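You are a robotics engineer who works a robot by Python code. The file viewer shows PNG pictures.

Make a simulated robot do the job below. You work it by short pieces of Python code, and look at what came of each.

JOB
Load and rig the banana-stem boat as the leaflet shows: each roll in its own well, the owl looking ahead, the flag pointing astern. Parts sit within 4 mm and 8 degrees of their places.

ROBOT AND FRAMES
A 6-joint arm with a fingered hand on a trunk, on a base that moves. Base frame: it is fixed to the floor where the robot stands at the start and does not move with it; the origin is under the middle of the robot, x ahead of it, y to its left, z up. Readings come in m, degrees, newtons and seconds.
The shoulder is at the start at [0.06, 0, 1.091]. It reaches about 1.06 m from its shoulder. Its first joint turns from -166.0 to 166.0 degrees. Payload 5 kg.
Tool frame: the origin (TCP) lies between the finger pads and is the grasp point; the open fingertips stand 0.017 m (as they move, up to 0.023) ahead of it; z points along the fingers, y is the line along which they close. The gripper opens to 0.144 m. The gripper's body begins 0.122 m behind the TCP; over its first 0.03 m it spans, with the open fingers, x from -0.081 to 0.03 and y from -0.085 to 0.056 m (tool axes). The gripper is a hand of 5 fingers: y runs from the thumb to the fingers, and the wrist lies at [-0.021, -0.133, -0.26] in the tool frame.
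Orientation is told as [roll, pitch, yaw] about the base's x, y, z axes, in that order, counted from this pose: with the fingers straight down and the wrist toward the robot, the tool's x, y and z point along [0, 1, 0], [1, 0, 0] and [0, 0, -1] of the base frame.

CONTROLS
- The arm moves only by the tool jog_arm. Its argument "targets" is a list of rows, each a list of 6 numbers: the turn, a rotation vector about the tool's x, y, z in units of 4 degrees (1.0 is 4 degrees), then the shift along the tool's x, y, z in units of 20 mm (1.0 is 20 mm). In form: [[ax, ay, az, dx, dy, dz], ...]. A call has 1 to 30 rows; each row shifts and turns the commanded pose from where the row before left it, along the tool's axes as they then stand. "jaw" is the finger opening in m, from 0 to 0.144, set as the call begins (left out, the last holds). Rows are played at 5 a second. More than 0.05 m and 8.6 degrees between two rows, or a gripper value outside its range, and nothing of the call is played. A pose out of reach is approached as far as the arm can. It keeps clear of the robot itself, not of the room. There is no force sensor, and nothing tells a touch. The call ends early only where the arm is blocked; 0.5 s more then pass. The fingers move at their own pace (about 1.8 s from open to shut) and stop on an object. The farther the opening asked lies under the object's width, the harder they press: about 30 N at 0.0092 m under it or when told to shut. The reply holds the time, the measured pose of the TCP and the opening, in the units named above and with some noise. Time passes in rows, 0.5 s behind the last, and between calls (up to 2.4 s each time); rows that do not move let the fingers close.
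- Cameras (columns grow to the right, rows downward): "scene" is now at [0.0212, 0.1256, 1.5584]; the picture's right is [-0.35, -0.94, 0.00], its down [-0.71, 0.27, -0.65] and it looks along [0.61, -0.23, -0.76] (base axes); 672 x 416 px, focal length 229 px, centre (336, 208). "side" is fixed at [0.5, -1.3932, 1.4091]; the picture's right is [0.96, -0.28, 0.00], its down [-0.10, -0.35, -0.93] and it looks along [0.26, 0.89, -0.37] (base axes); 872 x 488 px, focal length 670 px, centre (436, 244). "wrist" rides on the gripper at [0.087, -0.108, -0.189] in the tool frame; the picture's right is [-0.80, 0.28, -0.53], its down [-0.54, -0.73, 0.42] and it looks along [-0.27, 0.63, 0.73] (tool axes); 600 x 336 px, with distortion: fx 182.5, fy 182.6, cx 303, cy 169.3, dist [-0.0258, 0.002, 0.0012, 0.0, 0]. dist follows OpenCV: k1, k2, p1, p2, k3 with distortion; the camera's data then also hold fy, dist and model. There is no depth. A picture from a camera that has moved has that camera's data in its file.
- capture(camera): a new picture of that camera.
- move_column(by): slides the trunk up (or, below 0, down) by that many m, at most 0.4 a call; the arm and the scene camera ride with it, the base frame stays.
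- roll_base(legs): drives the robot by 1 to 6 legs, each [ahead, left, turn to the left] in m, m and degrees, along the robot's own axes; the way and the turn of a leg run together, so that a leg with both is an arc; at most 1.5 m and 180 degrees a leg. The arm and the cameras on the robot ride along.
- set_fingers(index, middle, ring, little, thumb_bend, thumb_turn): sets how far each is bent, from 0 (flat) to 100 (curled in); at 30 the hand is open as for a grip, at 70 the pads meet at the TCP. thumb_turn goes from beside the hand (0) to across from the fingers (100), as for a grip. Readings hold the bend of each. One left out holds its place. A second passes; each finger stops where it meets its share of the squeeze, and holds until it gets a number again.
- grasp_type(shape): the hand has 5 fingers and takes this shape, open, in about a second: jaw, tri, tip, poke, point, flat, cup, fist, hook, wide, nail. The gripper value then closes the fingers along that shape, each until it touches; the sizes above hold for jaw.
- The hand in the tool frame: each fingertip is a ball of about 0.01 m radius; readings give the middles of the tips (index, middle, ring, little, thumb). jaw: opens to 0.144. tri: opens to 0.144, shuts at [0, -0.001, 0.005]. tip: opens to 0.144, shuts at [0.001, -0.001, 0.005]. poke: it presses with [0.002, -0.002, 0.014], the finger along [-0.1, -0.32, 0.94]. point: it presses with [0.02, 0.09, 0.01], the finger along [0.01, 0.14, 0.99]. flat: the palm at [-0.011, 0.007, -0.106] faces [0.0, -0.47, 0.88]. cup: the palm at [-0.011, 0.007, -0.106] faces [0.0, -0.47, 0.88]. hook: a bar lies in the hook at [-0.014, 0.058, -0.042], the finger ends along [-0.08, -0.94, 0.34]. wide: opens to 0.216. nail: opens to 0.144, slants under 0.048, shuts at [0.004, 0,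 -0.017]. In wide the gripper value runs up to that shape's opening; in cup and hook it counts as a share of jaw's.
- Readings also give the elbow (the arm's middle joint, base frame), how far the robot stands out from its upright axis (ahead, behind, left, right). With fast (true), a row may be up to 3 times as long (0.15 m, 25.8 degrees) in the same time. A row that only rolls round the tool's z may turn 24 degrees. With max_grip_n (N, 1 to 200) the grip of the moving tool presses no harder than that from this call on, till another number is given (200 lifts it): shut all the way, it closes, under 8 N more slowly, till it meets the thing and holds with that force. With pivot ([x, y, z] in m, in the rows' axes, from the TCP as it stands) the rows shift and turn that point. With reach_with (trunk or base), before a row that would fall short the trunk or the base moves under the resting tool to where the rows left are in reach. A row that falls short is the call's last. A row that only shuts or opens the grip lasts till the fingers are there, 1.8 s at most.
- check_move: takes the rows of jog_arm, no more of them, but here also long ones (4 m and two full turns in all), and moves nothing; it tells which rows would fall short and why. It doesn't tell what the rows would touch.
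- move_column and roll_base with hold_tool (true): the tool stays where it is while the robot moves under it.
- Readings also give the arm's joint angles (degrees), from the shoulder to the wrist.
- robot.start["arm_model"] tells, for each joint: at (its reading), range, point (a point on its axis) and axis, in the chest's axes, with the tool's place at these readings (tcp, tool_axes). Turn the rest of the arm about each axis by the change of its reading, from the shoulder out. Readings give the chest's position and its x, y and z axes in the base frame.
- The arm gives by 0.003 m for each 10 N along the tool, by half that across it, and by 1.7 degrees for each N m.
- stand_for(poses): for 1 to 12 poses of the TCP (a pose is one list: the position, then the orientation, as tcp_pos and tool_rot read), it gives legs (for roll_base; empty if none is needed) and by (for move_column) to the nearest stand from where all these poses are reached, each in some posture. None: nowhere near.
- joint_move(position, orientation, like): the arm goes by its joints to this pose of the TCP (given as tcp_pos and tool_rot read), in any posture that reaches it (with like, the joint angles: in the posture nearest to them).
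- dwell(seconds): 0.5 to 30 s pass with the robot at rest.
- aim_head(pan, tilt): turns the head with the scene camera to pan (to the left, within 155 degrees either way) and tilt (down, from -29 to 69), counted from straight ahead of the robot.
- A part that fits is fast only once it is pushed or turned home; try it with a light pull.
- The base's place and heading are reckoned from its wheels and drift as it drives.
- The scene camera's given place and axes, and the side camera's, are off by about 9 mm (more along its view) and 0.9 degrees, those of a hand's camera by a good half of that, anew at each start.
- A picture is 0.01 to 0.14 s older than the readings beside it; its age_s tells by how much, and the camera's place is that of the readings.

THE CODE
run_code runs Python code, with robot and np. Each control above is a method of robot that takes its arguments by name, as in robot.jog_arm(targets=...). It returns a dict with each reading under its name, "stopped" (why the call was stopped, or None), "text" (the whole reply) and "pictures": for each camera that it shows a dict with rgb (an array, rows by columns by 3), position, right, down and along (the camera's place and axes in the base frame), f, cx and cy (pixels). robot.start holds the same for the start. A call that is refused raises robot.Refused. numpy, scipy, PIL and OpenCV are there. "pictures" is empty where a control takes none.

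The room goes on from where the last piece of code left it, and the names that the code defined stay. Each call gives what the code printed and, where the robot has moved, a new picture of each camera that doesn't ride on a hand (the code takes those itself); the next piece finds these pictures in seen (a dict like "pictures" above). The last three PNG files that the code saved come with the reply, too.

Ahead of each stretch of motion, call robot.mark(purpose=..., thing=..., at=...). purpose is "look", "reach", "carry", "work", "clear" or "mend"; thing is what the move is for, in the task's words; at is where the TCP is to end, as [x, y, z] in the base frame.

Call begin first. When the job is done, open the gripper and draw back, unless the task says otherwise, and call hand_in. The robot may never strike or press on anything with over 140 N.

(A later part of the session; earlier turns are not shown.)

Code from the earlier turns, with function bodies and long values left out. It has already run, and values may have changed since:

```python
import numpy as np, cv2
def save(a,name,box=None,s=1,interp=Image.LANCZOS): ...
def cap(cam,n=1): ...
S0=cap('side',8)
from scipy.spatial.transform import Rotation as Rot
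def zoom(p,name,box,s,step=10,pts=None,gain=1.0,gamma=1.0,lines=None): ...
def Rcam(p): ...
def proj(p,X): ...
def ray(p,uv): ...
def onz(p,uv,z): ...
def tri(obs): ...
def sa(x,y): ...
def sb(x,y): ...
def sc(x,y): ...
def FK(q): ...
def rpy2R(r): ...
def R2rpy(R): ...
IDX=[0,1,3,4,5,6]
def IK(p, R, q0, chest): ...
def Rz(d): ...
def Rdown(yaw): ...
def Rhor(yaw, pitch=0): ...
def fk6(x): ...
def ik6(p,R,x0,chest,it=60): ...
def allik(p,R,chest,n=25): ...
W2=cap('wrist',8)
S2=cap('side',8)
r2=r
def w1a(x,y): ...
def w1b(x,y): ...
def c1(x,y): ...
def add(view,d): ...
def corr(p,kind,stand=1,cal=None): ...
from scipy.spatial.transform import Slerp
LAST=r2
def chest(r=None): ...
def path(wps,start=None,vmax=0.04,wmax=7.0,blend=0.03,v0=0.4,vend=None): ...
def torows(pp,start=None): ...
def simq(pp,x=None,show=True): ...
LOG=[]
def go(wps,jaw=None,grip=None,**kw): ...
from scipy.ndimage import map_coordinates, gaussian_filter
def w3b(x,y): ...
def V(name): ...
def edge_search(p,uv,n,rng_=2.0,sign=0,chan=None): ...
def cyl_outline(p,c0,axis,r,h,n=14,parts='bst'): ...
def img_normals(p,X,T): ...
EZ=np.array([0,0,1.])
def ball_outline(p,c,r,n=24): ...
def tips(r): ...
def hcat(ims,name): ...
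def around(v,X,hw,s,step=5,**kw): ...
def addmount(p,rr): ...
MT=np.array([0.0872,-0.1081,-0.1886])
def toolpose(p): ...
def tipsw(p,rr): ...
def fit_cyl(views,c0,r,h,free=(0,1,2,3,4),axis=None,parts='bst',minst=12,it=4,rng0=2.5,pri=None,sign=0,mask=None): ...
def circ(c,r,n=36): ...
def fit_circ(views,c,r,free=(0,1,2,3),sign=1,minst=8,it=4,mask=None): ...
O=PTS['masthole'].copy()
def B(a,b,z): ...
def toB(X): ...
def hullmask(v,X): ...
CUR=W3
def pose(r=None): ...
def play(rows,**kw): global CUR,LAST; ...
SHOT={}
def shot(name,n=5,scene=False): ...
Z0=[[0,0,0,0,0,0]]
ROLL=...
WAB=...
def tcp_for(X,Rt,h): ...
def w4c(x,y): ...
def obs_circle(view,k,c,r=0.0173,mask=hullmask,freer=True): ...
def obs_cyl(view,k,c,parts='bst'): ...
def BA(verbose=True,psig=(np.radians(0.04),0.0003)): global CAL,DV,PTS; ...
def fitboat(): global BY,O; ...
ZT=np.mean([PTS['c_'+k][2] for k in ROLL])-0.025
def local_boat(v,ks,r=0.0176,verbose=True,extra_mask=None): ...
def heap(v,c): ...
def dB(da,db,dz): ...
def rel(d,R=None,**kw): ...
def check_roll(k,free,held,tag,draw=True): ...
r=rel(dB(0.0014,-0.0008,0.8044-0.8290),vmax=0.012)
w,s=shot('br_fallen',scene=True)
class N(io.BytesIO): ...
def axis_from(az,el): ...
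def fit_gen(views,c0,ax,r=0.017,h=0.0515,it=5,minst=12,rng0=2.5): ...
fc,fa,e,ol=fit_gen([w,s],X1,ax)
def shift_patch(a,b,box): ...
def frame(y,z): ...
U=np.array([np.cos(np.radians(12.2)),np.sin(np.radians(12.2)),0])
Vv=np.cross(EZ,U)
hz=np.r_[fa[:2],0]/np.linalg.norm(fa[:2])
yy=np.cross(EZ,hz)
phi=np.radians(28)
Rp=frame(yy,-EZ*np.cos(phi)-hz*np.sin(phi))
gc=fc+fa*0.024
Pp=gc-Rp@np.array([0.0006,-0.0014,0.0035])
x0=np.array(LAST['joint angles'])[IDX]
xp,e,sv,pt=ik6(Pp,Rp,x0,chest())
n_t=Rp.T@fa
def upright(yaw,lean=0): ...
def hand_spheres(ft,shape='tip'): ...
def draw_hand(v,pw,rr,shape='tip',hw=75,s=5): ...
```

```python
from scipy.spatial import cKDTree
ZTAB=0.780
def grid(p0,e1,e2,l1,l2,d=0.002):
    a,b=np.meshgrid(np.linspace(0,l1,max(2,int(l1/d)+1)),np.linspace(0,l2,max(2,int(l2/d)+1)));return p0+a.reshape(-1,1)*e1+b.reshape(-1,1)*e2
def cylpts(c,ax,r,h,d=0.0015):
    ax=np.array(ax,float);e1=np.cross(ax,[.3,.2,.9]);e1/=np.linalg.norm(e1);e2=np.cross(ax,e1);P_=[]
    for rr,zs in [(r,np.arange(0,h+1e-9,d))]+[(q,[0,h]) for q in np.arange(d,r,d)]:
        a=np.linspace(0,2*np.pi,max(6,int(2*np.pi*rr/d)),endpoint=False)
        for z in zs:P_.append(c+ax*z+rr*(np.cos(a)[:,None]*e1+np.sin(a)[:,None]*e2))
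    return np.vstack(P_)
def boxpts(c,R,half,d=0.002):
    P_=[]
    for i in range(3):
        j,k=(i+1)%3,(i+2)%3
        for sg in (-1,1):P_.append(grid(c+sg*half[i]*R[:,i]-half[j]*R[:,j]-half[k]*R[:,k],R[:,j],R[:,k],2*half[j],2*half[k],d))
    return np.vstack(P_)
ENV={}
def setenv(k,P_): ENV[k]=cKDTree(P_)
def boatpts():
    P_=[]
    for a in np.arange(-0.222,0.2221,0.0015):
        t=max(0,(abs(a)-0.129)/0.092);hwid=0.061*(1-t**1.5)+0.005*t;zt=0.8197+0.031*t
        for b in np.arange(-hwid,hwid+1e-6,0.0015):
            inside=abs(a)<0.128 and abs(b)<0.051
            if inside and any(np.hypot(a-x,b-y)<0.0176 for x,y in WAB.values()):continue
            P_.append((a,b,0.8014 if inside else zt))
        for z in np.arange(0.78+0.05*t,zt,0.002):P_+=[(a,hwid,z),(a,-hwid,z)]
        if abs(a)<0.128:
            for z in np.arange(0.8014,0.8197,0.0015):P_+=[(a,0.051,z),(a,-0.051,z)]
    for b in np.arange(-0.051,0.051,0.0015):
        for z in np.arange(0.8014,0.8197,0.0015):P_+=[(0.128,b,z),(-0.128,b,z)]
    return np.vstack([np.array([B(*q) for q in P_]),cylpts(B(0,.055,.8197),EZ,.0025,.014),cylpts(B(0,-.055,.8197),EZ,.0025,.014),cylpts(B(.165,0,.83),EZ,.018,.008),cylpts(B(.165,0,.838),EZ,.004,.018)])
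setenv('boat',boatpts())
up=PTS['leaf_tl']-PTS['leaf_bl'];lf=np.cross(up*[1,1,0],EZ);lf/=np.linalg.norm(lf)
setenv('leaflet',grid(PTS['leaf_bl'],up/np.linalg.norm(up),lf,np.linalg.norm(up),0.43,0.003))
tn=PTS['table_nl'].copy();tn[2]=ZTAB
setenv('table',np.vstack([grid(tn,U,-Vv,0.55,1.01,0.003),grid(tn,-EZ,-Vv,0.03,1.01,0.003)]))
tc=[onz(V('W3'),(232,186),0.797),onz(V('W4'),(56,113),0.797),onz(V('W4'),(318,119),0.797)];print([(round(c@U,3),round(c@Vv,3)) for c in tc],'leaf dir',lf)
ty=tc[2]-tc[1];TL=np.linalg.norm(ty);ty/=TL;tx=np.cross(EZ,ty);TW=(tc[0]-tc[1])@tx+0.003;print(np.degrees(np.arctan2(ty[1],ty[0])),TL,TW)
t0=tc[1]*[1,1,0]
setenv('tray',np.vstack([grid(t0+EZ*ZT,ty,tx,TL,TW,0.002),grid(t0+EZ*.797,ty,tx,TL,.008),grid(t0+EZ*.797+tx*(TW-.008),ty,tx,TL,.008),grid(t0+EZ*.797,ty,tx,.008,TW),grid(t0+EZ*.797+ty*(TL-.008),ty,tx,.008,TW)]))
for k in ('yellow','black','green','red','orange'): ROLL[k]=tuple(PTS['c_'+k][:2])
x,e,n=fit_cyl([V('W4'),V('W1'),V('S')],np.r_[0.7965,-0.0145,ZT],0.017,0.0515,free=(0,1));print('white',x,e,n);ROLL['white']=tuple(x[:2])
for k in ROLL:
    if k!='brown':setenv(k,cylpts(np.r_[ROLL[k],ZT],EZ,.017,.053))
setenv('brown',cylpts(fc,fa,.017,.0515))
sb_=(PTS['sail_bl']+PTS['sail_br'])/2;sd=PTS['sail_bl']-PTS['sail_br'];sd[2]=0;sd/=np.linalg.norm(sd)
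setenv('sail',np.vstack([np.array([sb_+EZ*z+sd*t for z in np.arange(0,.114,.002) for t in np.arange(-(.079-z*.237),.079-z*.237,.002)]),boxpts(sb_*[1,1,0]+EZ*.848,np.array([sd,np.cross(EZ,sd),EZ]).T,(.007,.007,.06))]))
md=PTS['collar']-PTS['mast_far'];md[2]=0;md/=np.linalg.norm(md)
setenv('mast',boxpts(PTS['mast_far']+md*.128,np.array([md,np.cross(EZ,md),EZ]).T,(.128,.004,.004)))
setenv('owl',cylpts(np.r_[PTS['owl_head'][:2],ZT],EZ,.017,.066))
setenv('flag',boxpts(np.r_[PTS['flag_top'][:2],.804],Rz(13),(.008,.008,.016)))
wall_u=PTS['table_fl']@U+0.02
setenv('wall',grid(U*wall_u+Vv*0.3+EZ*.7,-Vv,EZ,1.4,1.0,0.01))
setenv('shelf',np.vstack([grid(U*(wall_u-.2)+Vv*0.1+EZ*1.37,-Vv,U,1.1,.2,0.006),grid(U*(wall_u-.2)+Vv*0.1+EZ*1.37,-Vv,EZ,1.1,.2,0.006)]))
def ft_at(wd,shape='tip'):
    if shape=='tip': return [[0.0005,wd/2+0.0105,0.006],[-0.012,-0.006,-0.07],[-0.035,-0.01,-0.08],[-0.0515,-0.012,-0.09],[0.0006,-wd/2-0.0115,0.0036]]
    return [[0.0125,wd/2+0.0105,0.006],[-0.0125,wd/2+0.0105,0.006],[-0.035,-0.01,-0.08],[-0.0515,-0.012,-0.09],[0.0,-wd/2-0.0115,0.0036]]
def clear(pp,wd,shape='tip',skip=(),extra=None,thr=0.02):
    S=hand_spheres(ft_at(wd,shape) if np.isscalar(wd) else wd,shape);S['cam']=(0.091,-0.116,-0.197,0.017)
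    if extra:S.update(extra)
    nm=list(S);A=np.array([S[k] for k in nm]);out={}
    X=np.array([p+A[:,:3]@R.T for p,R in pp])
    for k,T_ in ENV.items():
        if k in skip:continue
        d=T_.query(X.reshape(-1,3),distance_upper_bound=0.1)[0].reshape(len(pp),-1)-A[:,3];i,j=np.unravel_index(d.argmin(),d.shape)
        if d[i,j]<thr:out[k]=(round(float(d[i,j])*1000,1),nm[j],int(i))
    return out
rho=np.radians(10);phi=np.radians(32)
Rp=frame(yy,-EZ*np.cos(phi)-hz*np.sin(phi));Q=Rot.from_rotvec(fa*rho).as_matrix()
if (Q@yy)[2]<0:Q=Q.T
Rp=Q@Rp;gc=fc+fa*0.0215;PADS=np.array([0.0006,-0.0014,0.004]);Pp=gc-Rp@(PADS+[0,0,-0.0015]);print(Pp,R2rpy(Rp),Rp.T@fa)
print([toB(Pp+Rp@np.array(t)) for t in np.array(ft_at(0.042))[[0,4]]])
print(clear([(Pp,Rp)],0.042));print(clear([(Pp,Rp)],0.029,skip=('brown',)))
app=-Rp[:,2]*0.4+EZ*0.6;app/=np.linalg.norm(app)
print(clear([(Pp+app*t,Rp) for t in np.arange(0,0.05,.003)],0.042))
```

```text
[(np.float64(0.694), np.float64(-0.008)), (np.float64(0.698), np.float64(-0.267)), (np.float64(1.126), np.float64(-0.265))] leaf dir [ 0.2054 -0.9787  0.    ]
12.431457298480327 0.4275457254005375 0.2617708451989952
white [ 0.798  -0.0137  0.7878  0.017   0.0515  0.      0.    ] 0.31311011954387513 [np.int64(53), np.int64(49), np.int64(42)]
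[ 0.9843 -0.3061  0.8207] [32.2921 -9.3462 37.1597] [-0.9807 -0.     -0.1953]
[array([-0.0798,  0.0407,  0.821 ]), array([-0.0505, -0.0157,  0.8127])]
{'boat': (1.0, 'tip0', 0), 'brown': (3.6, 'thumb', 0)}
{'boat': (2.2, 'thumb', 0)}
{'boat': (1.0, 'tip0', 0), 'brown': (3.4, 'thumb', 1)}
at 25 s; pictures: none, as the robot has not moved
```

```python
Pp=Pp-Rp[:,1]*0.0007;n_t=Rp.T@fa
def upright(yaw,lean=0):
    y=np.array([np.cos(np.radians(yaw)),np.sin(np.radians(yaw)),0]);A=np.array([y,EZ,np.cross(y,EZ)]).T;Bm=np.array([[0,1,0],n_t,np.cross([0,1,0],n_t)]).T
    return Rot.from_rotvec(y*np.radians(lean)).as_matrix()@A@Bm.T
xp,e,sv,pt=ik6(Pp,Rp,np.array(LAST['joint angles'])[IDX],chest())
for yaw in (80,95):
    Rf=upright(yaw,5);print('pitch',np.degrees(np.arcsin(-Rf[2,2])));Pf=U*0.77+Vv*-0.68+EZ*0.8035
    Rm=Slerp([0,1],Rot.from_matrix([Rp,Rf]))
    wps=[(Pp+EZ*0.07,Rp),(Pf*0.6+Pp*0.4+EZ*0.11,Rm(0.6).as_matrix()),(Pf+EZ*0.06,Rf),(Pf,Rf)]
    pp=path(wps,start=(Pp,Rp));o=simq(pp,xp);print(clear(pp[1:],0.029,skip=('brown',)));print(o[::3].round(0))
p,R=pose();hov=Pp+app*0.038
wps=[(p+[0,-0.004,0.016],Slerp([0,1],Rot.from_matrix([R,Rp]))(0.15).as_matrix()),(hov,Rp)];pp=path(wps,wmax=6);simq(pp);print(clear(pp,0.004))
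```

```text
pitch 16.264218840004947
rows 21 q end [  60.   38.  124.   74.   87. -172.] min [  35.   21.   83.   38.   63. -172.] max [  60.   51.  128.   75.   87. -110.] err 508.7 sv 10.5 step 9.8
{'table': (11.4, 'thumb', 19)}
[[  35.   51.   83.   40.   80. -112.    0.   11.]
 [  36.   41.   90.   40.   77. -119.    0.   11.]
 [  39.   31.  103.   48.   68. -140.    0.   11.]
 [  43.   24.  114.   59.   64. -167.    0.   11.]
 [  48.   21.  123.   70.   65. -172.  152.   11.]
 [  54.   24.  127.   75.   75. -172.  337.   12.]
 [  59.   32.  127.   73.   86. -172.  485.   13.]]
pitch 16.264218840004947
rows 21 q end [  62.   44.  112.   53.   95. -172.] min [  35.   27.   83.   38.   74. -172.] max [  62.   51.  117.   57.   96. -110.] err 491.2 sv 10.5 step 9.3
{'table': (11.4, 'thumb', 19)}
[[  35.   51.   83.   40.   80. -112.    0.   11.]
 [  37.   41.   90.   40.   79. -121.    0.   11.]
 [  40.   34.  100.   46.   75. -145.    0.   12.]
 [  45.   28.  109.   52.   74. -172.    7.   12.]
 [  51.   27.  115.   56.   79. -172.  169.   13.]
 [  57.   31.  117.   56.   87. -172.  336.   13.]
 [  62.   38.  115.   52.   96. -172.  473.   13.]]
rows 8 q end [  35.   50.   82.   38.   82. -111.] min [  23.   35.   82.   38.   55. -117.] max [  35.   50.   97.   38.   82. -111.] err 0.0 sv 9.8 step 4.7
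{'brown': (5.9, 'thumb', 3)}
at 25 s; pictures: none, as the robot has not moved
```

```python
def jpath(xa,xb,n=30):
    ch=chest();Rc=Rz(ch[1]);out=[]
    for t in np.linspace(0,1,n):
        a,b,_,_=fk6(xa*(1-t)+xb*t);out.append((Rc@a+ch[0],Rc@b))
    return out
xl,e,sv,pt=ik6(Pp+EZ*0.10,Rp,xp,chest())
for yaw,u,v in ((41,.77,-.72),(50,.77,-.72),(60,.77,-.72)):
    Rf=upright(yaw,5);Pf=U*u+Vv*v+EZ*0.8035
    xf,e,sv,pt=ik6(Pf+EZ*0.075,Rf,[45,45,135,5,-95,-55],chest());pp=jpath(xl,xf);print(yaw,xl.round(0),xf.round(0),round(e,1),clear(pp,0.029,skip=('brown',),thr=0.07),'min z',min(p[2] for p,R in pp).round(3))
    pp=path([(Pf,Rf)],start=(Pf+EZ*0.075,Rf),vmax=0.02);simq(pp,xf);print(clear(pp,0.029,skip=('brown',)));print('wrist pts u,v,z',[((q@U).round(2),(q@Vv).round(2),q[2].round(2)) for q in ik6(Pf,Rf,xf,chest())[3][2:]])
    print('regrip',[(x.round(0).astype(int).tolist(),round(float(s_),3)) for x,s_,pt in allik(Pf+EZ*0.08,Rdown(56),chest(),n=10)])
```

```text
41 [  35.   43.   84.   36.   84. -107.] [ 42.  31. 141.   3. -83. -53.] 0.0 {'boat': (-15.4, 'kn3', 11), 'table': (-12.7, 'th3', 10)} min z 0.74
rows 6 q end [ 42.  46. 135.   8. -94. -52.] min [ 42.  33. 135.   4. -94. -53.] max [ 42.  46. 140.   8. -84. -52.] err 0.0 sv 9.4 step 3.4
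{'boat': (5.9, 'dip0', 5), 'table': (11.4, 'thumb', 5)}
wrist pts u,v,z [(np.float64(0.51), np.float64(-0.55), np.float64(1.31)), (np.float64(0.54), np.float64(-0.57), np.float64(1.18)), (np.float64(0.54), np.float64(-0.57), np.float64(0.9)), (np.float64(0.6), np.float64(-0.6), np.float64(0.88))]
regrip [([50, 38, 87, -117, -77, 86], 0.102), ([50, 38, 87, 20, 77, -138], 0.106)]
50 [  35.   43.   84.   36.   84. -107.] [ 50.  32. 139. -14. -82. -50.] 0.0 {'boat': (-15.1, 'kn1', 10), 'table': (-13.6, 'th3', 10)} min z 0.744
rows 6 q end [ 50.  46. 133.  -9. -91. -53.] min [ 50.  34. 133. -14. -91. -53.] max [ 50.  46. 138.  -9. -84. -51.] err 0.0 sv 10.0 step 3.3
{'boat': (11.0, 'dip0', 5), 'table': (11.4, 'thumb', 5)}
wrist pts u,v,z [(np.float64(0.49), np.float64(-0.58), np.float64(1.31)), (np.float64(0.51), np.float64(-0.61), np.float64(1.18)), (np.float64(0.52), np.float64(-0.61), np.float64(0.9)), (np.float64(0.58), np.float64(-0.63), np.float64(0.88))]
regrip [([50, 38, 87, 20, 77, -138], 0.106), ([50, 38, 87, -117, -77, 86], 0.102)]
60 [  35.   43.   84.   36.   84. -107.] [ 56.  34. 134. -32. -83. -46.] 0.0 {'boat': (-15.4, 'kn1', 9), 'table': (-12.3, 'th3', 13)} min z 0.75
rows 6 q end [ 56.  47. 129. -28. -89. -51.] min [ 56.  35. 129. -31. -89. -51.] max [ 56.  47. 134. -28. -84. -47.] err 0.0 sv 11.2 step 3.1
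{'boat': (17.5, 'dip0', 5), 'table': (11.4, 'thumb', 5)}
wrist pts u,v,z [(np.float64(0.46), np.float64(-0.6), np.float64(1.3)), (np.float64(0.49), np.float64(-0.64), np.float64(1.18)), (np.float64(0.5), np.float64(-0.65), np.float64(0.9)), (np.float64(0.57), np.float64(-0.66), np.float64(0.88))]
regrip [([50, 38, 87, 20, 77, -138], 0.106), ([50, 38, 87, -117, -77, 86], 0.102)]
at 25 s; pictures: none, as the robot has not moved
```

```python
def posik(p,x):
    ch=chest();Rc=Rz(ch[1]);pl=Rc.T@(p-ch[0]);x=x.copy()
    for k in range(50):
        pp_,RR,ax,pt=fk6(x);e=pl-pp_
        if np.linalg.norm(e)<1e-5:break
        J=np.cross(ax,pp_-pt).T[:,:3];dx=np.linalg.solve(J.T@J+1e-5*np.eye(3),J.T@e);x[:3]+=np.degrees(dx*min(1,0.3/np.abs(dx).max()))
    return x,Rc@RR
def wristpath(xa,xb,pa,pb,n,arch=0.03):
    out=[];x=xa.copy()
    for t in np.linspace(0,1,n+1)[1:]:
        x[3:]=xa[3:]*(1-t)+xb[3:]*t;p=pa*(1-t)+pb*t+EZ*arch*4*t*(1-t);x,R=posik(p,x);out.append((p,R))
    return out
Rf=upright(56,5);Pf=U*0.77+Vv*-0.72+EZ*0.8035
pa=Pp+EZ*0.08;pb=Pf+EZ*0.06
xa=ik6(pa,Rp,xp,chest())[0];xb=ik6(pb,Rf,[50,40,135,-20,-85,-50],chest())[0]
mid=wristpath(xa,xb,pa,pb,20,0.04)
print([round(np.degrees(Rot.from_matrix(mid[i][1].T@mid[i+1][1]).magnitude()),1) for i in range(len(mid)-1)])
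print(clear(mid,0.029,skip=('brown',),thr=0.07));o=simq(mid,xa);print(o[::2].round(0))
print(robot.check_move(targets=torows([(hov,Rp),(pa,Rp)]+mid+[(Pf,Rf)]))['text'])
```

```text
[np.float64(9.6), np.float64(9.2), np.float64(8.7), np.float64(8.2), np.float64(7.8), np.float64(7.3), np.float64(6.9), np.float64(6.4), np.float64(5.9), np.float64(5.4), np.float64(4.9), np.float64(4.4), np.float64(4.0), np.float64(3.7), np.float64(3.5), np.float64(3.6), np.float64(3.8), np.float64(4.2), np.float64(4.7)]
{'boat': (37.3, 'tip0', 19)}
rows 20 q end [ 54.  36. 135. -24. -84. -49.] min [  21.   11.   88.  -24.  -84. -106.] max [ 54.  39. 140.  34.  75. -49.] err 0.1 sv 0.1 step 8.4
[[  33.   39.   88.   34.   75. -106.    0.   11.]
 [  29.   29.   96.   28.   58. -100.    0.   10.]
 [  25.   21.  104.   22.   41.  -94.    0.    9.]
 [  22.   16.  113.   16.   25.  -88.    0.    5.]
 [  21.   12.  122.   10.    8.  -82.    0.    2.]
 [  22.   11.  130.    3.   -9.  -76.    0.    2.]
 [  26.   12.  136.   -3.  -26.  -70.    0.    5.]
 [  32.   15.  140.   -9.  -42.  -64.    0.    7.]
 [  40.   21.  140.  -15.  -59.  -58.    0.    9.]
 [  49.   30.  138.  -21.  -76.  -52.    0.   10.]]
every row is in reach
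fingertips at the last pose, as now bent (base frame): [[0.919, -0.535, 0.801], [0.854, -0.513, 0.836], [0.847, -0.514, 0.862], [0.842, -0.514, 0.88], [0.903, -0.555, 0.804]]
at 25 s; pictures: scene, side
```

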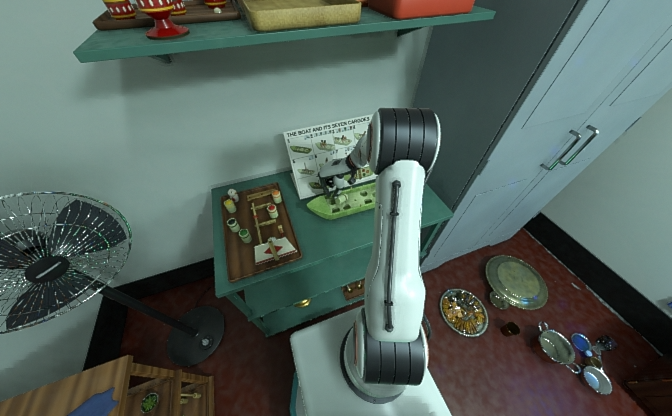

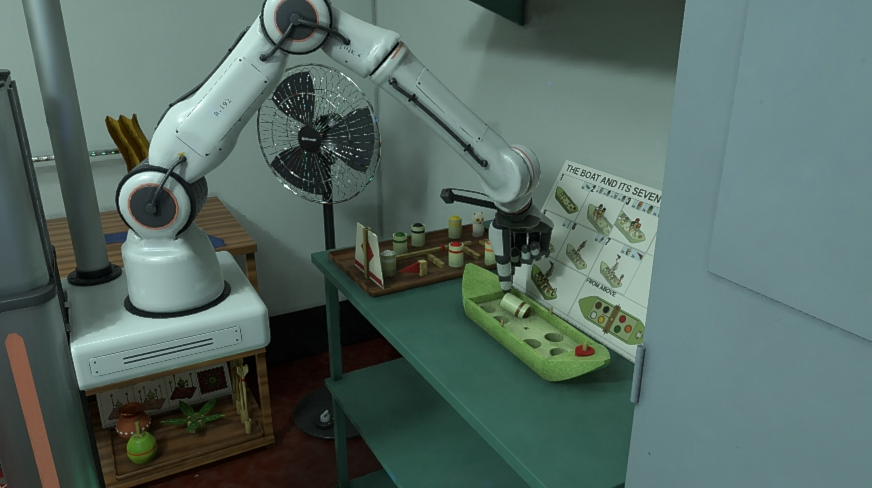

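```python
import re,ast
def _tipsq(row):
    t=robot.check_move(targets=[row])['text'];return np.array(ast.literal_eval(re.search(r'\[\[.*\]\]',t.split('base frame):')[-1]).group(0)))
def sync():
    global CMD
    T0=_tipsq([0,0,0,0,0,0]);p=(T0+_tipsq([45,0,0,0,0,0])+_tipsq([0,45,0,0,0,0])+_tipsq([0,0,45,0,0,0])).mean(0)/4
    A=np.array([(_tipsq([0,0,0]+list(150*e))-T0).mean(0)/3 for e in np.eye(3)]).T;U_,_,Vt=np.linalg.svd(A);CMD=(p,U_@Vt);return CMD
sync();print(CMD[0],R2rpy(CMD[1]))
def play(rows,**kw):
    global LAST,CUR,CMD
    r=robot.jog_arm(targets=rows,**kw);LAST=r;LOG.append(r)
    p,R=CMD
    for row in rows:
        p=p+R@np.array(row[3:])*0.02;R=R@Rot.from_rotvec(np.radians(np.array(row[:3])*4.)).as_matrix()
    CMD=(p,R)
    if r['stopped']: print(r['text']);sync()
    CUR=robot.capture(camera='wrist')['pictures']['wrist'];addmount(CUR,r);p,R=pose()
    print('t',r['t'],'cmd',CMD[0],'pic-cmd',((p-CMD[0])*1000).round(1),'read-cmd',((r['tcp_pos']-CMD[0])*1000).round(1),'drot',np.degrees(Rot.from_matrix(R@CMD[1].T).as_rotvec()).round(2),'w',r['grip_width'],'stopped',r['stopped'],'q',np.array(r['joint angles'])[IDX],'chest z',r['chest position'][2])
    return r
def plan(wps,**kw): return path(wps,start=CMD,**kw)
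def run(pp,jaw=None,grip=None,pre=0,post=0):
    rows=Z0*pre+torows(pp,start=CMD)+Z0*post;assert len(rows)<=30,len(rows)
    k={}
    if jaw is not None:k['jaw']=jaw
    if grip is not None:k['max_grip_n']=grip
    return play(rows,**k)
def go(wps,jaw=None,grip=None,pre=0,post=0,**kw): return run(plan(wps,**kw),jaw,grip,pre,post)
robot.mark(purpose="mend",thing="fallen brown roll",at=Pp.round(3).tolist())
p,R=CMD
wps=[(p+[0,-0.004,0.02],Slerp([0,1],Rot.from_matrix([R,Rp]))(0.15).as_matrix()),(hov,Rp)];pp=plan(wps,wmax=6);print(clear(pp,0.004))
r=run(pp)
w,s=shot('rec1');fcw,faw,e,ol=fit_gen([w,s],fc,fa,rng0=2);print(toB(fcw),faw,fa,e);print(r['fingertips'])
hcat([around(v,fc+fa*.025+EZ*0.02,hw,750/2/hw,pts=proj(v,cyl_outline(v,fc+fa*.0515,-fa,.017,.0515)[0]),step=0,gain=1.1) for v,hw in ((w,55),(s,50))],'a.png')
```

```text
Traceback (most recent call last):
  File "code37", line 9, in <module>
    sync();print(CMD[0],R2rpy(CMD[1]))
    ~~~~^^
  File "code37", line 8, in sync
    A=np.array([(_tipsq([0,0,0]+list(150*e))-T0).mean(0)/3 for e in np.eye(3)]).T;U_,_,Vt=np.linalg.svd(A);CMD=(p,U_@Vt);return CMD
                 ~~~~~~^^^^^^^^^^^^^^^^^^^^^
  File "code37", line 4, in _tipsq
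    t=robot.check_move(targets=[row])['text'];return np.array(ast.literal_eval(re.search(r'\[\[.*\]\]',t.split('base frame):')[-1]).group(0)))
      ~~~~~~~~~~~~~~~~^^^^^^^^^^^^^^^
Refused: 150.0 is not a number from -75 to 75
at 25 s; pictures: scene, side
```

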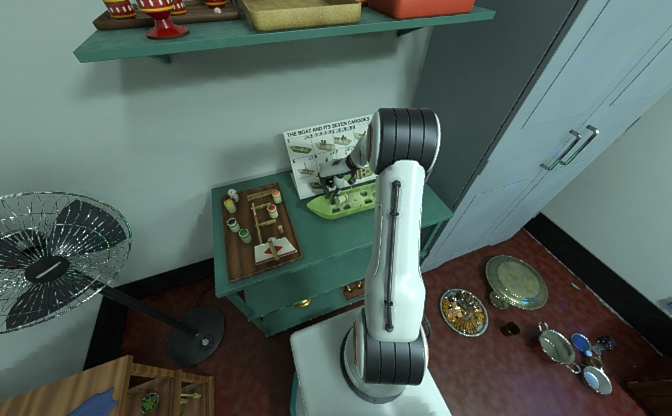

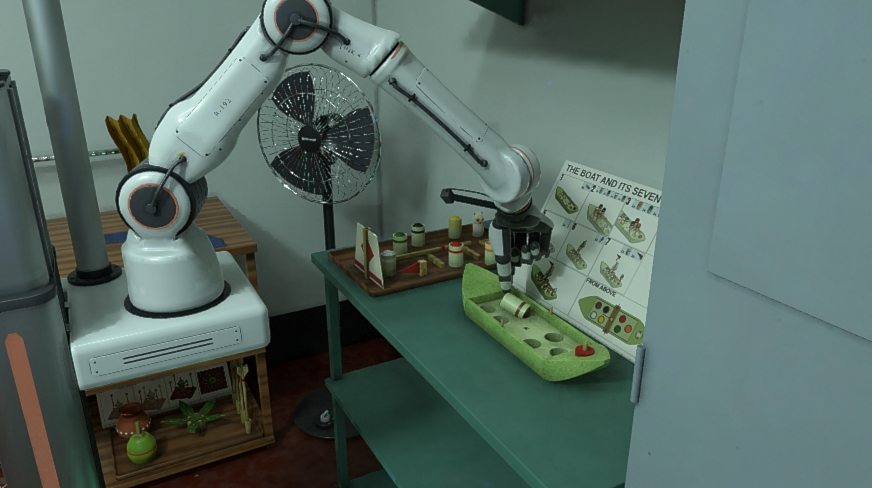

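```python
def sync():
    global CMD
    T0=_tipsq([0,0,0,0,0,0]);p=(T0+_tipsq([45,0,0,0,0,0])+_tipsq([0,45,0,0,0,0])+_tipsq([0,0,45,0,0,0])).mean(0)/4
    A=np.array([(_tipsq([0,0,0]+list(70.013*e))-T0).mean(0) for e in np.eye(3)]).T;U_,_,Vt=np.linalg.svd(A);CMD=(p,U_@Vt);return CMD
sync();print(CMD[0],R2rpy(CMD[1]))
def play(rows,**kw):
    global LAST,CUR,CMD
    r=robot.jog_arm(targets=rows,**kw);LAST=r;LOG.append(r)
    p,R=CMD
    for row in rows:
        p=p+R@np.array(row[3:])*0.02;R=R@Rot.from_rotvec(np.radians(np.array(row[:3])*4.)).as_matrix()
    CMD=(p,R)
    if r['stopped']: print(r['text']);sync()
    CUR=robot.capture(camera='wrist')['pictures']['wrist'];addmount(CUR,r);p,R=pose()
    print('t',r['t'],'cmd',CMD[0],'pic-cmd',((p-CMD[0])*1000).round(1),'read-cmd',((r['tcp_pos']-CMD[0])*1000).round(1),'drot',np.degrees(Rot.from_matrix(R@CMD[1].T).as_rotvec()).round(2),'w',r['grip_width'],'stopped',r['stopped'],'q',np.array(r['joint angles'])[IDX],'chest z',r['chest position'][2])
    return r
def plan(wps,**kw): return path(wps,start=CMD,**kw)
def run(pp,jaw=None,grip=None,pre=0,post=0):
    rows=Z0*pre+torows(pp,start=CMD)+Z0*post;assert len(rows)<=30,len(rows)
    k={}
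    if jaw is not None:k['jaw']=jaw
    if grip is not None:k['max_grip_n']=grip
    return play(rows,**k)
def go(wps,jaw=None,grip=None,pre=0,post=0,**kw): return run(plan(wps,**kw),jaw,grip,pre,post)
robot.mark(purpose="mend",thing="fallen brown roll",at=Pp.round(3).tolist())
p,R=CMD;assert np.linalg.norm(p-pose()[0])<0.004
wps=[(p+[0,-0.004,0.02],Slerp([0,1],Rot.from_matrix([R,Rp]))(0.15).as_matrix()),(hov,Rp)];pp=plan(wps,wmax=6);print(clear(pp,0.004))
r=run(pp)
w,s=shot('rec1');fcw,faw,e,ol=fit_gen([w,s],fc,fa,rng0=2);print(toB(fcw),faw,fa,e);print(r['fingertips'])
hcat([around(v,fc+fa*.025+EZ*0.02,hw,750/2/hw,pts=proj(v,cyl_outline(v,fc+fa*.0515,-fa,.017,.0515)[0]),step=0,gain=1.1) for v,hw in ((w,55),(s,50))],'a.png')
```

```text
[ 0.986  -0.2668  0.851 ] [-0.1602  0.0104 55.9672]
{'brown': (8.1, 'thumb', 4)}
t 27.3 cmd [ 0.9871 -0.3146  0.8575] pic-cmd [-0.6 -1.4  1.3] read-cmd [ 0.5 -1.   1.1] drot [0.16 0.14 0.13] w 0.0 stopped None q [  35.5   50.4   81.3   37.7   82.4 -110.9] chest z 1.091
[-0.0827  0.0032  0.8242] [ 0.6195 -0.7206 -0.3114] [ 0.6103 -0.7087 -0.3541] 0.19679463638210498
[[0.0018, 0.0085, 0.0067], [-0.0121, -0.0027, -0.0832], [-0.0361, -0.0067, -0.0929], [-0.0517, -0.007, -0.1006], [0.0002, -0.0067, 0.0042]]
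at 31 s; pictures: scene, side, a.png
```

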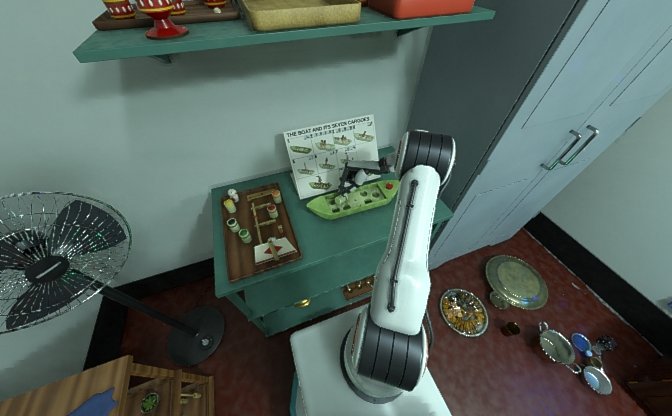

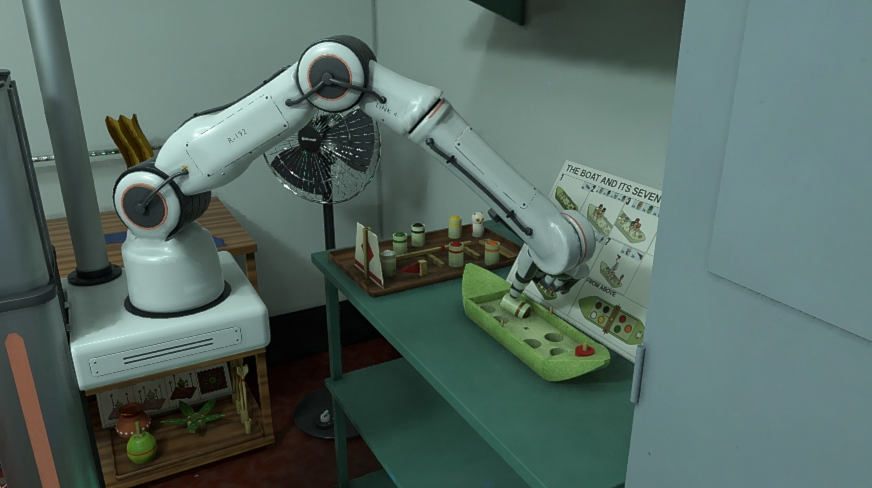

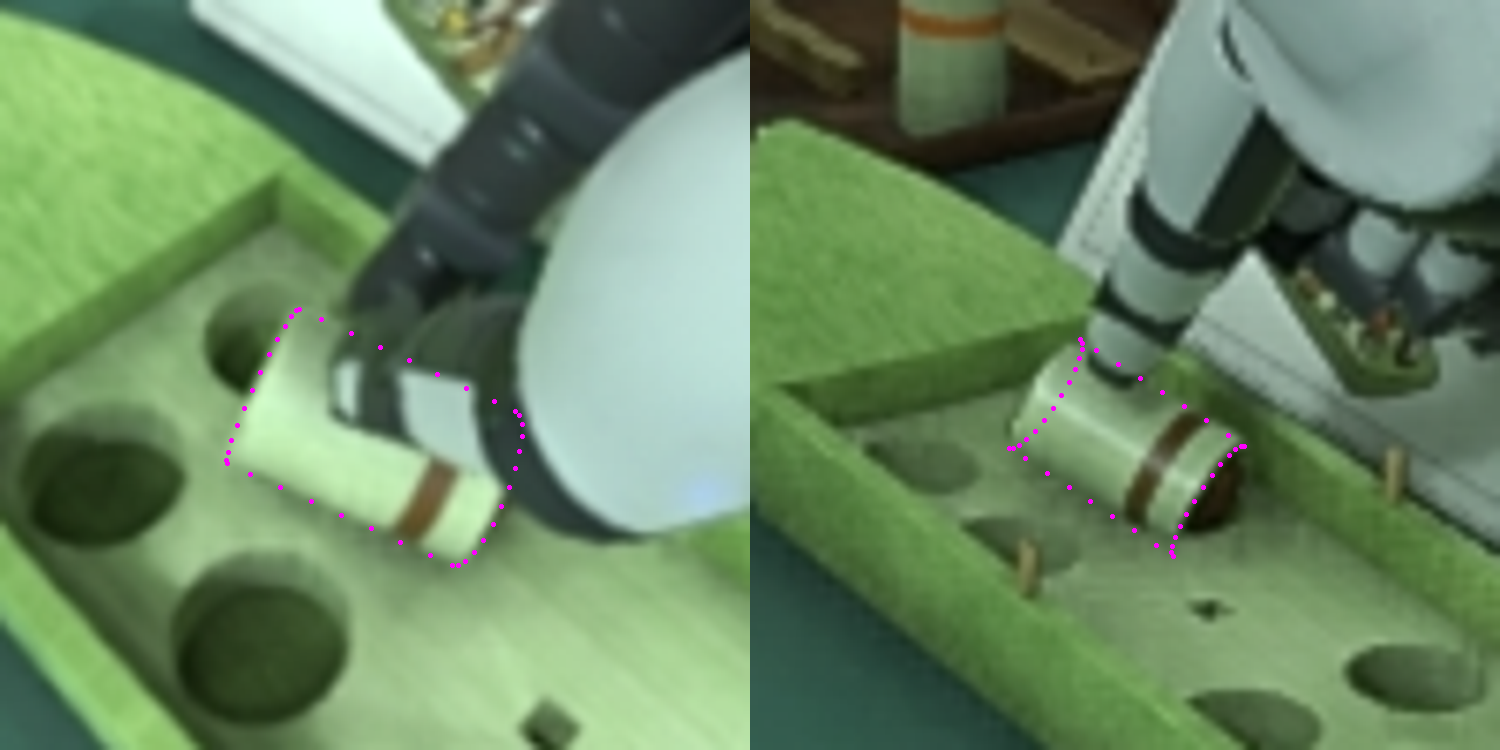

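```python
wd=corr(SHOT['rec1']['w'],'wrist');d_=local_boat(wd,['white','yellow'])
# well depth from the dark bottom circle
for k in ('white','yellow'):
    best=[]
    for dep in np.arange(0.008,0.022,0.0005):
        X,T=circ(B(WAB[k][0]+d_[0],WAB[k][1]+d_[1],O[2]-dep),0.0176,40);top=np.array([x+(wd['position']-x)*dep/(wd['position']-x)[2] for x in X]);vis=np.linalg.norm(top-B(*WAB[k],O[2]),axis=1)<0.0145
        uv,n=img_normals(wd,X[vis],T[vis]);g=wd['rgb'].astype(np.float32).mean(2);f=lambda u:map_coordinates(g,[u[:,1],u[:,0]],order=3)
        best.append((round(float((f(uv+.5*n)-f(uv-.5*n)).mean()),1),round(dep*1000,1)))
    print(k,sorted(best)[::-1][:4])
Pp2=Pp+Rp[:,1]*0.0005
r=go([(Pp2,Rp)],jaw=0.038,pre=1,vmax=0.011,v0=0.25,vend=0.3);print(r['fingertips'])
w,s=shot('rec2');fcw,faw,e,ol=fit_gen([w,s],fc,fa,rng0=2);print(toB(fcw),faw,fa,e)
p,R=pose();c=R.T@(fc-p);a_=R.T@fa;t_=-(c-[0.0006,0,0.005])@a_;print('axis point in tool',c+a_*t_,'s',t_);print(local_boat(w,['white','yellow']))
hcat([around(v,fc+fa*.025+EZ*0.01,hw,750/2/hw,pts=proj(v,cyl_outline(v,fc+fa*.0515,-fa,.017,.0515)[0]),step=0,gain=1.1) for v,hw in ((w,45),(s,40))],'a.png')
```

```text
boat shift mm [-0.04 -0.69] n 78 res 0.11
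white [(16.9, np.float64(15.0)), (16.6, np.float64(14.5)), (16.5, np.float64(15.5)), (15.9, np.float64(14.0))]
yellow [(17.3, np.float64(15.0)), (17.1, np.float64(15.5)), (16.8, np.float64(14.5)), (16.5, np.float64(14.0))]
t 35.4 cmd [ 0.9841 -0.3063  0.8206] pic-cmd [-1.9  1.  -0.2] read-cmd [-1.3  1.  -0.8] drot [0.28 0.26 0.06] w 0.038 stopped None q [  34.9   53.5   82.    40.3   79.7 -113.1] chest z 1.0909
[[-0.0002, 0.0291, 0.0064], [-0.0122, -0.0047, -0.0674], [-0.0362, -0.0096, -0.0784], [-0.0526, -0.0115, -0.0867], [0.0002, -0.0301, 0.0038]]
[-0.0817  0.0015  0.8257] [ 0.6403 -0.6791 -0.3589] [ 0.6103 -0.7087 -0.3541] 0.19850022768611572
axis point in tool [ 0.0012 -0.0003  0.0019] s 0.01913654635450829
  boat shift mm [-1.03 -1.36] n 60 res 0.13
[-0.001  -0.0014]
at 35 s; pictures: scene, side, a.png
```

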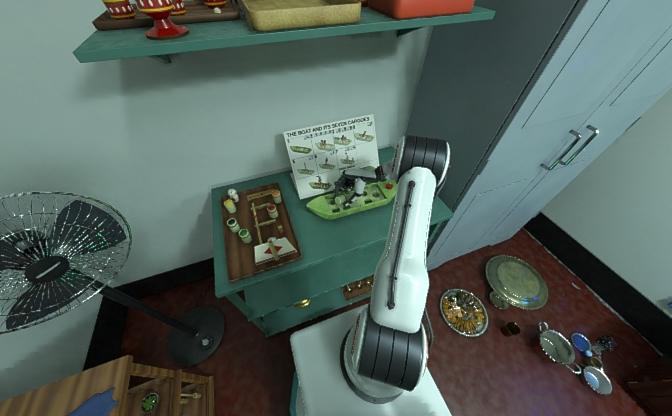

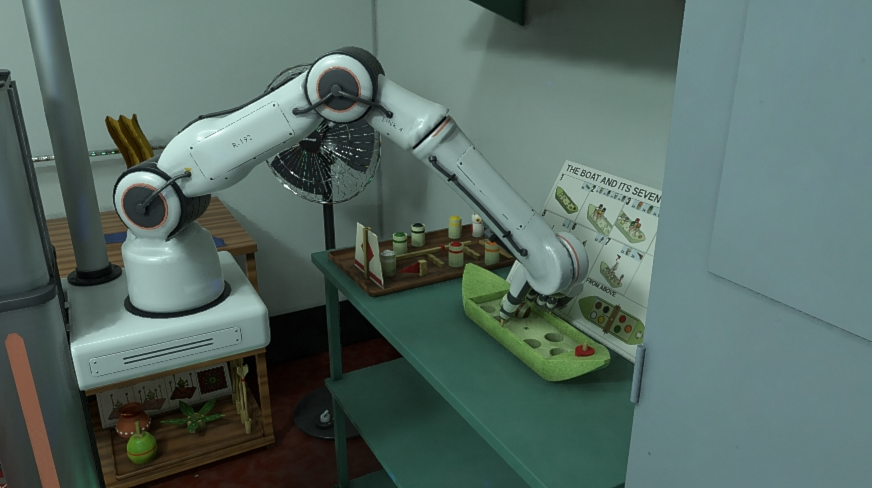

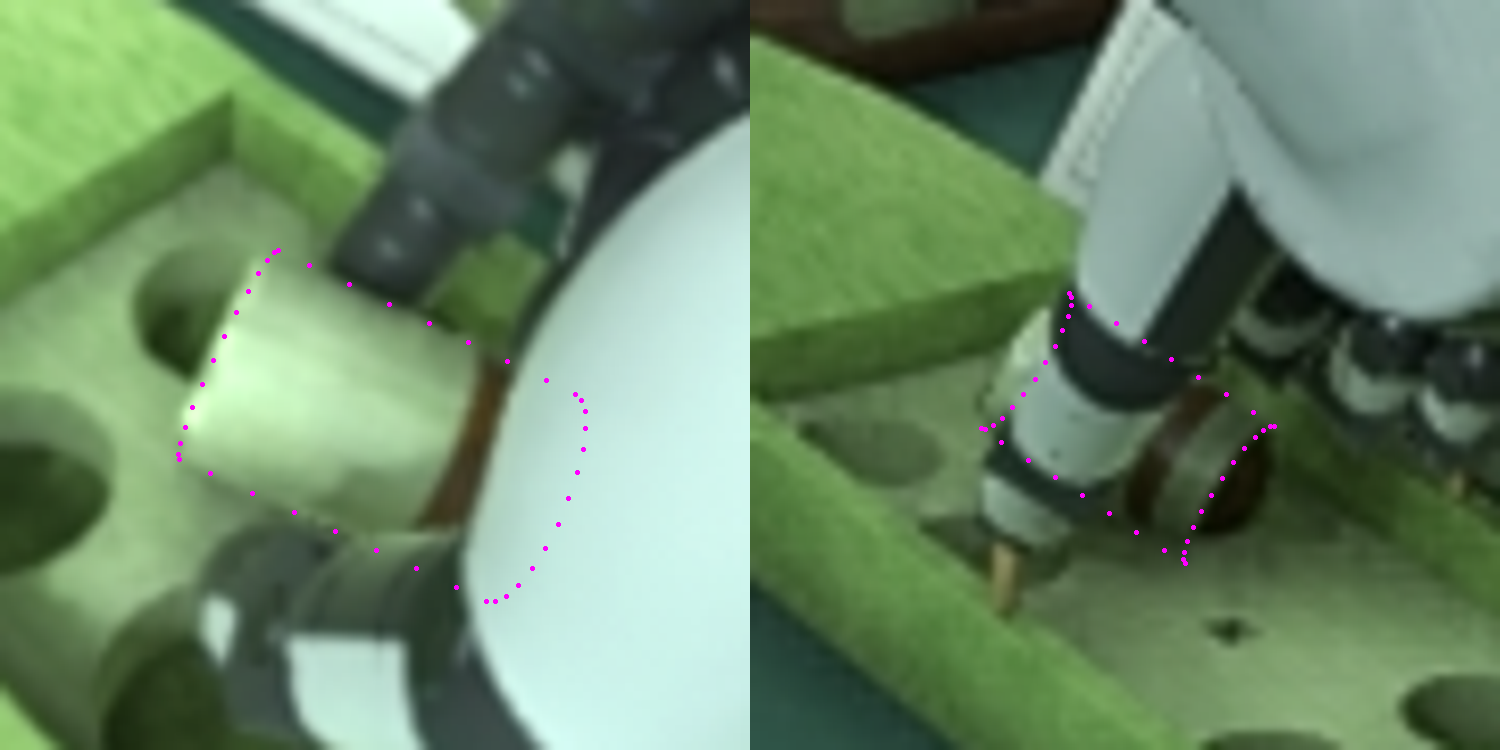

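```python
r=play(Z0,jaw=0.0,max_grip_n=6);print(r['fingertips'])
w,s=shot('rec3',n=3);fcw,faw,e,ol=fit_gen([w,s],fc,fa,rng0=2);print(toB(fcw),faw,fa,e)
hcat([around(v,fc+fa*.025+EZ*0.01,hw,750/2/hw,pts=proj(v,cyl_outline(v,fc+fa*.0515,-fa,.017,.0515)[0]),step=0,gain=1.1) for v,hw in ((w,45),(s,40))],'a.png')
```

```text
t 36.2 cmd [ 0.9841 -0.3063  0.8206] pic-cmd [-1.7  0.9  0.3] read-cmd [-1.1  0.9 -0.4] drot [0.21 0.19 0.06] w 0.0307 stopped None q [  34.9   53.4   82.    40.4   79.7 -113.2] chest z 1.091
[[0.0013, 0.0245, 0.0057], [-0.0124, -0.0058, -0.0705], [-0.0361, -0.0109, -0.0809], [-0.0507, -0.0106, -0.0913], [0.0006, -0.0256, 0.004]]
[-0.082   0.001   0.8247] [ 0.6513 -0.6809 -0.335 ] [ 0.6103 -0.7087 -0.3541] 0.24761420722800204
at 36 s; pictures: scene, side, a.png
```

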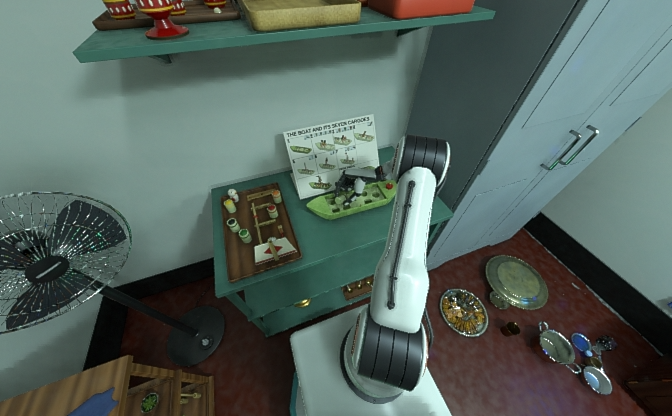

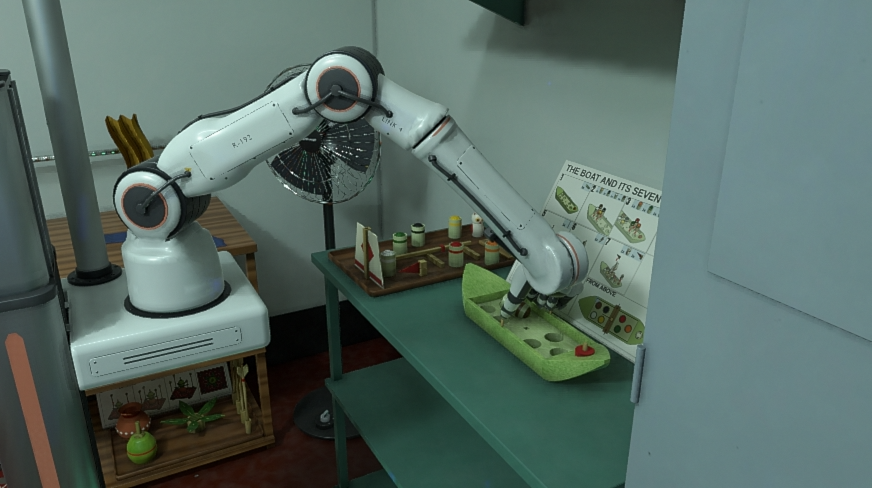

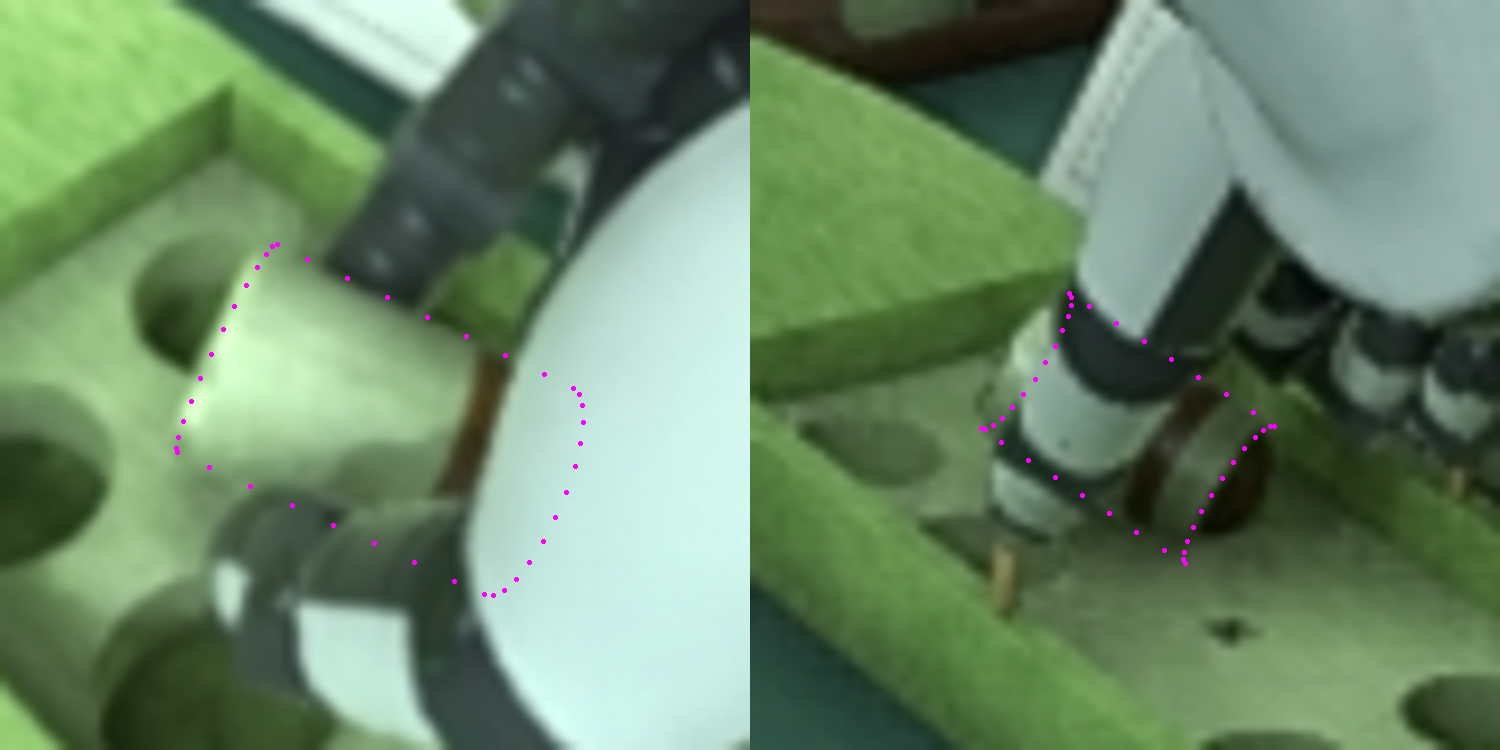

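```python
pR=pose();hc=pR[1].T@(fc+dB(-0.001,-0.0014,0)-pR[0]);ha=pR[1].T@fa
pa=Pp2+EZ*0.065
r=go([(pa,Rp)],vmax=0.02,v0=0.2,vend=0.5);print(r['fingertips'])
w,s=shot('rec4',n=3)
hcat([zoom(SHOT[k]['w'],N(),(265,175,335,245),10,gamma=0.8,step=5) for k in ('rec3','rec4')],'a.png')
```

```text
t 37.7 cmd [ 0.9841 -0.3063  0.8856] pic-cmd [ 0.2 -0.2  0.4] read-cmd [-1.  -0.8 -0.1] drot [-0.02  0.16  0.05] w 0.0309 stopped None q [  34.9   46.7   83.5   37.4   82.7 -109.3] chest z 1.0909
[[0.0004, 0.0242, 0.0062], [-0.0126, -0.0025, -0.0838], [-0.0362, -0.0072, -0.0932], [-0.0522, -0.0085, -0.1], [0.0006, -0.0256, 0.004]]
at 38 s; pictures: scene, side, a.png
```

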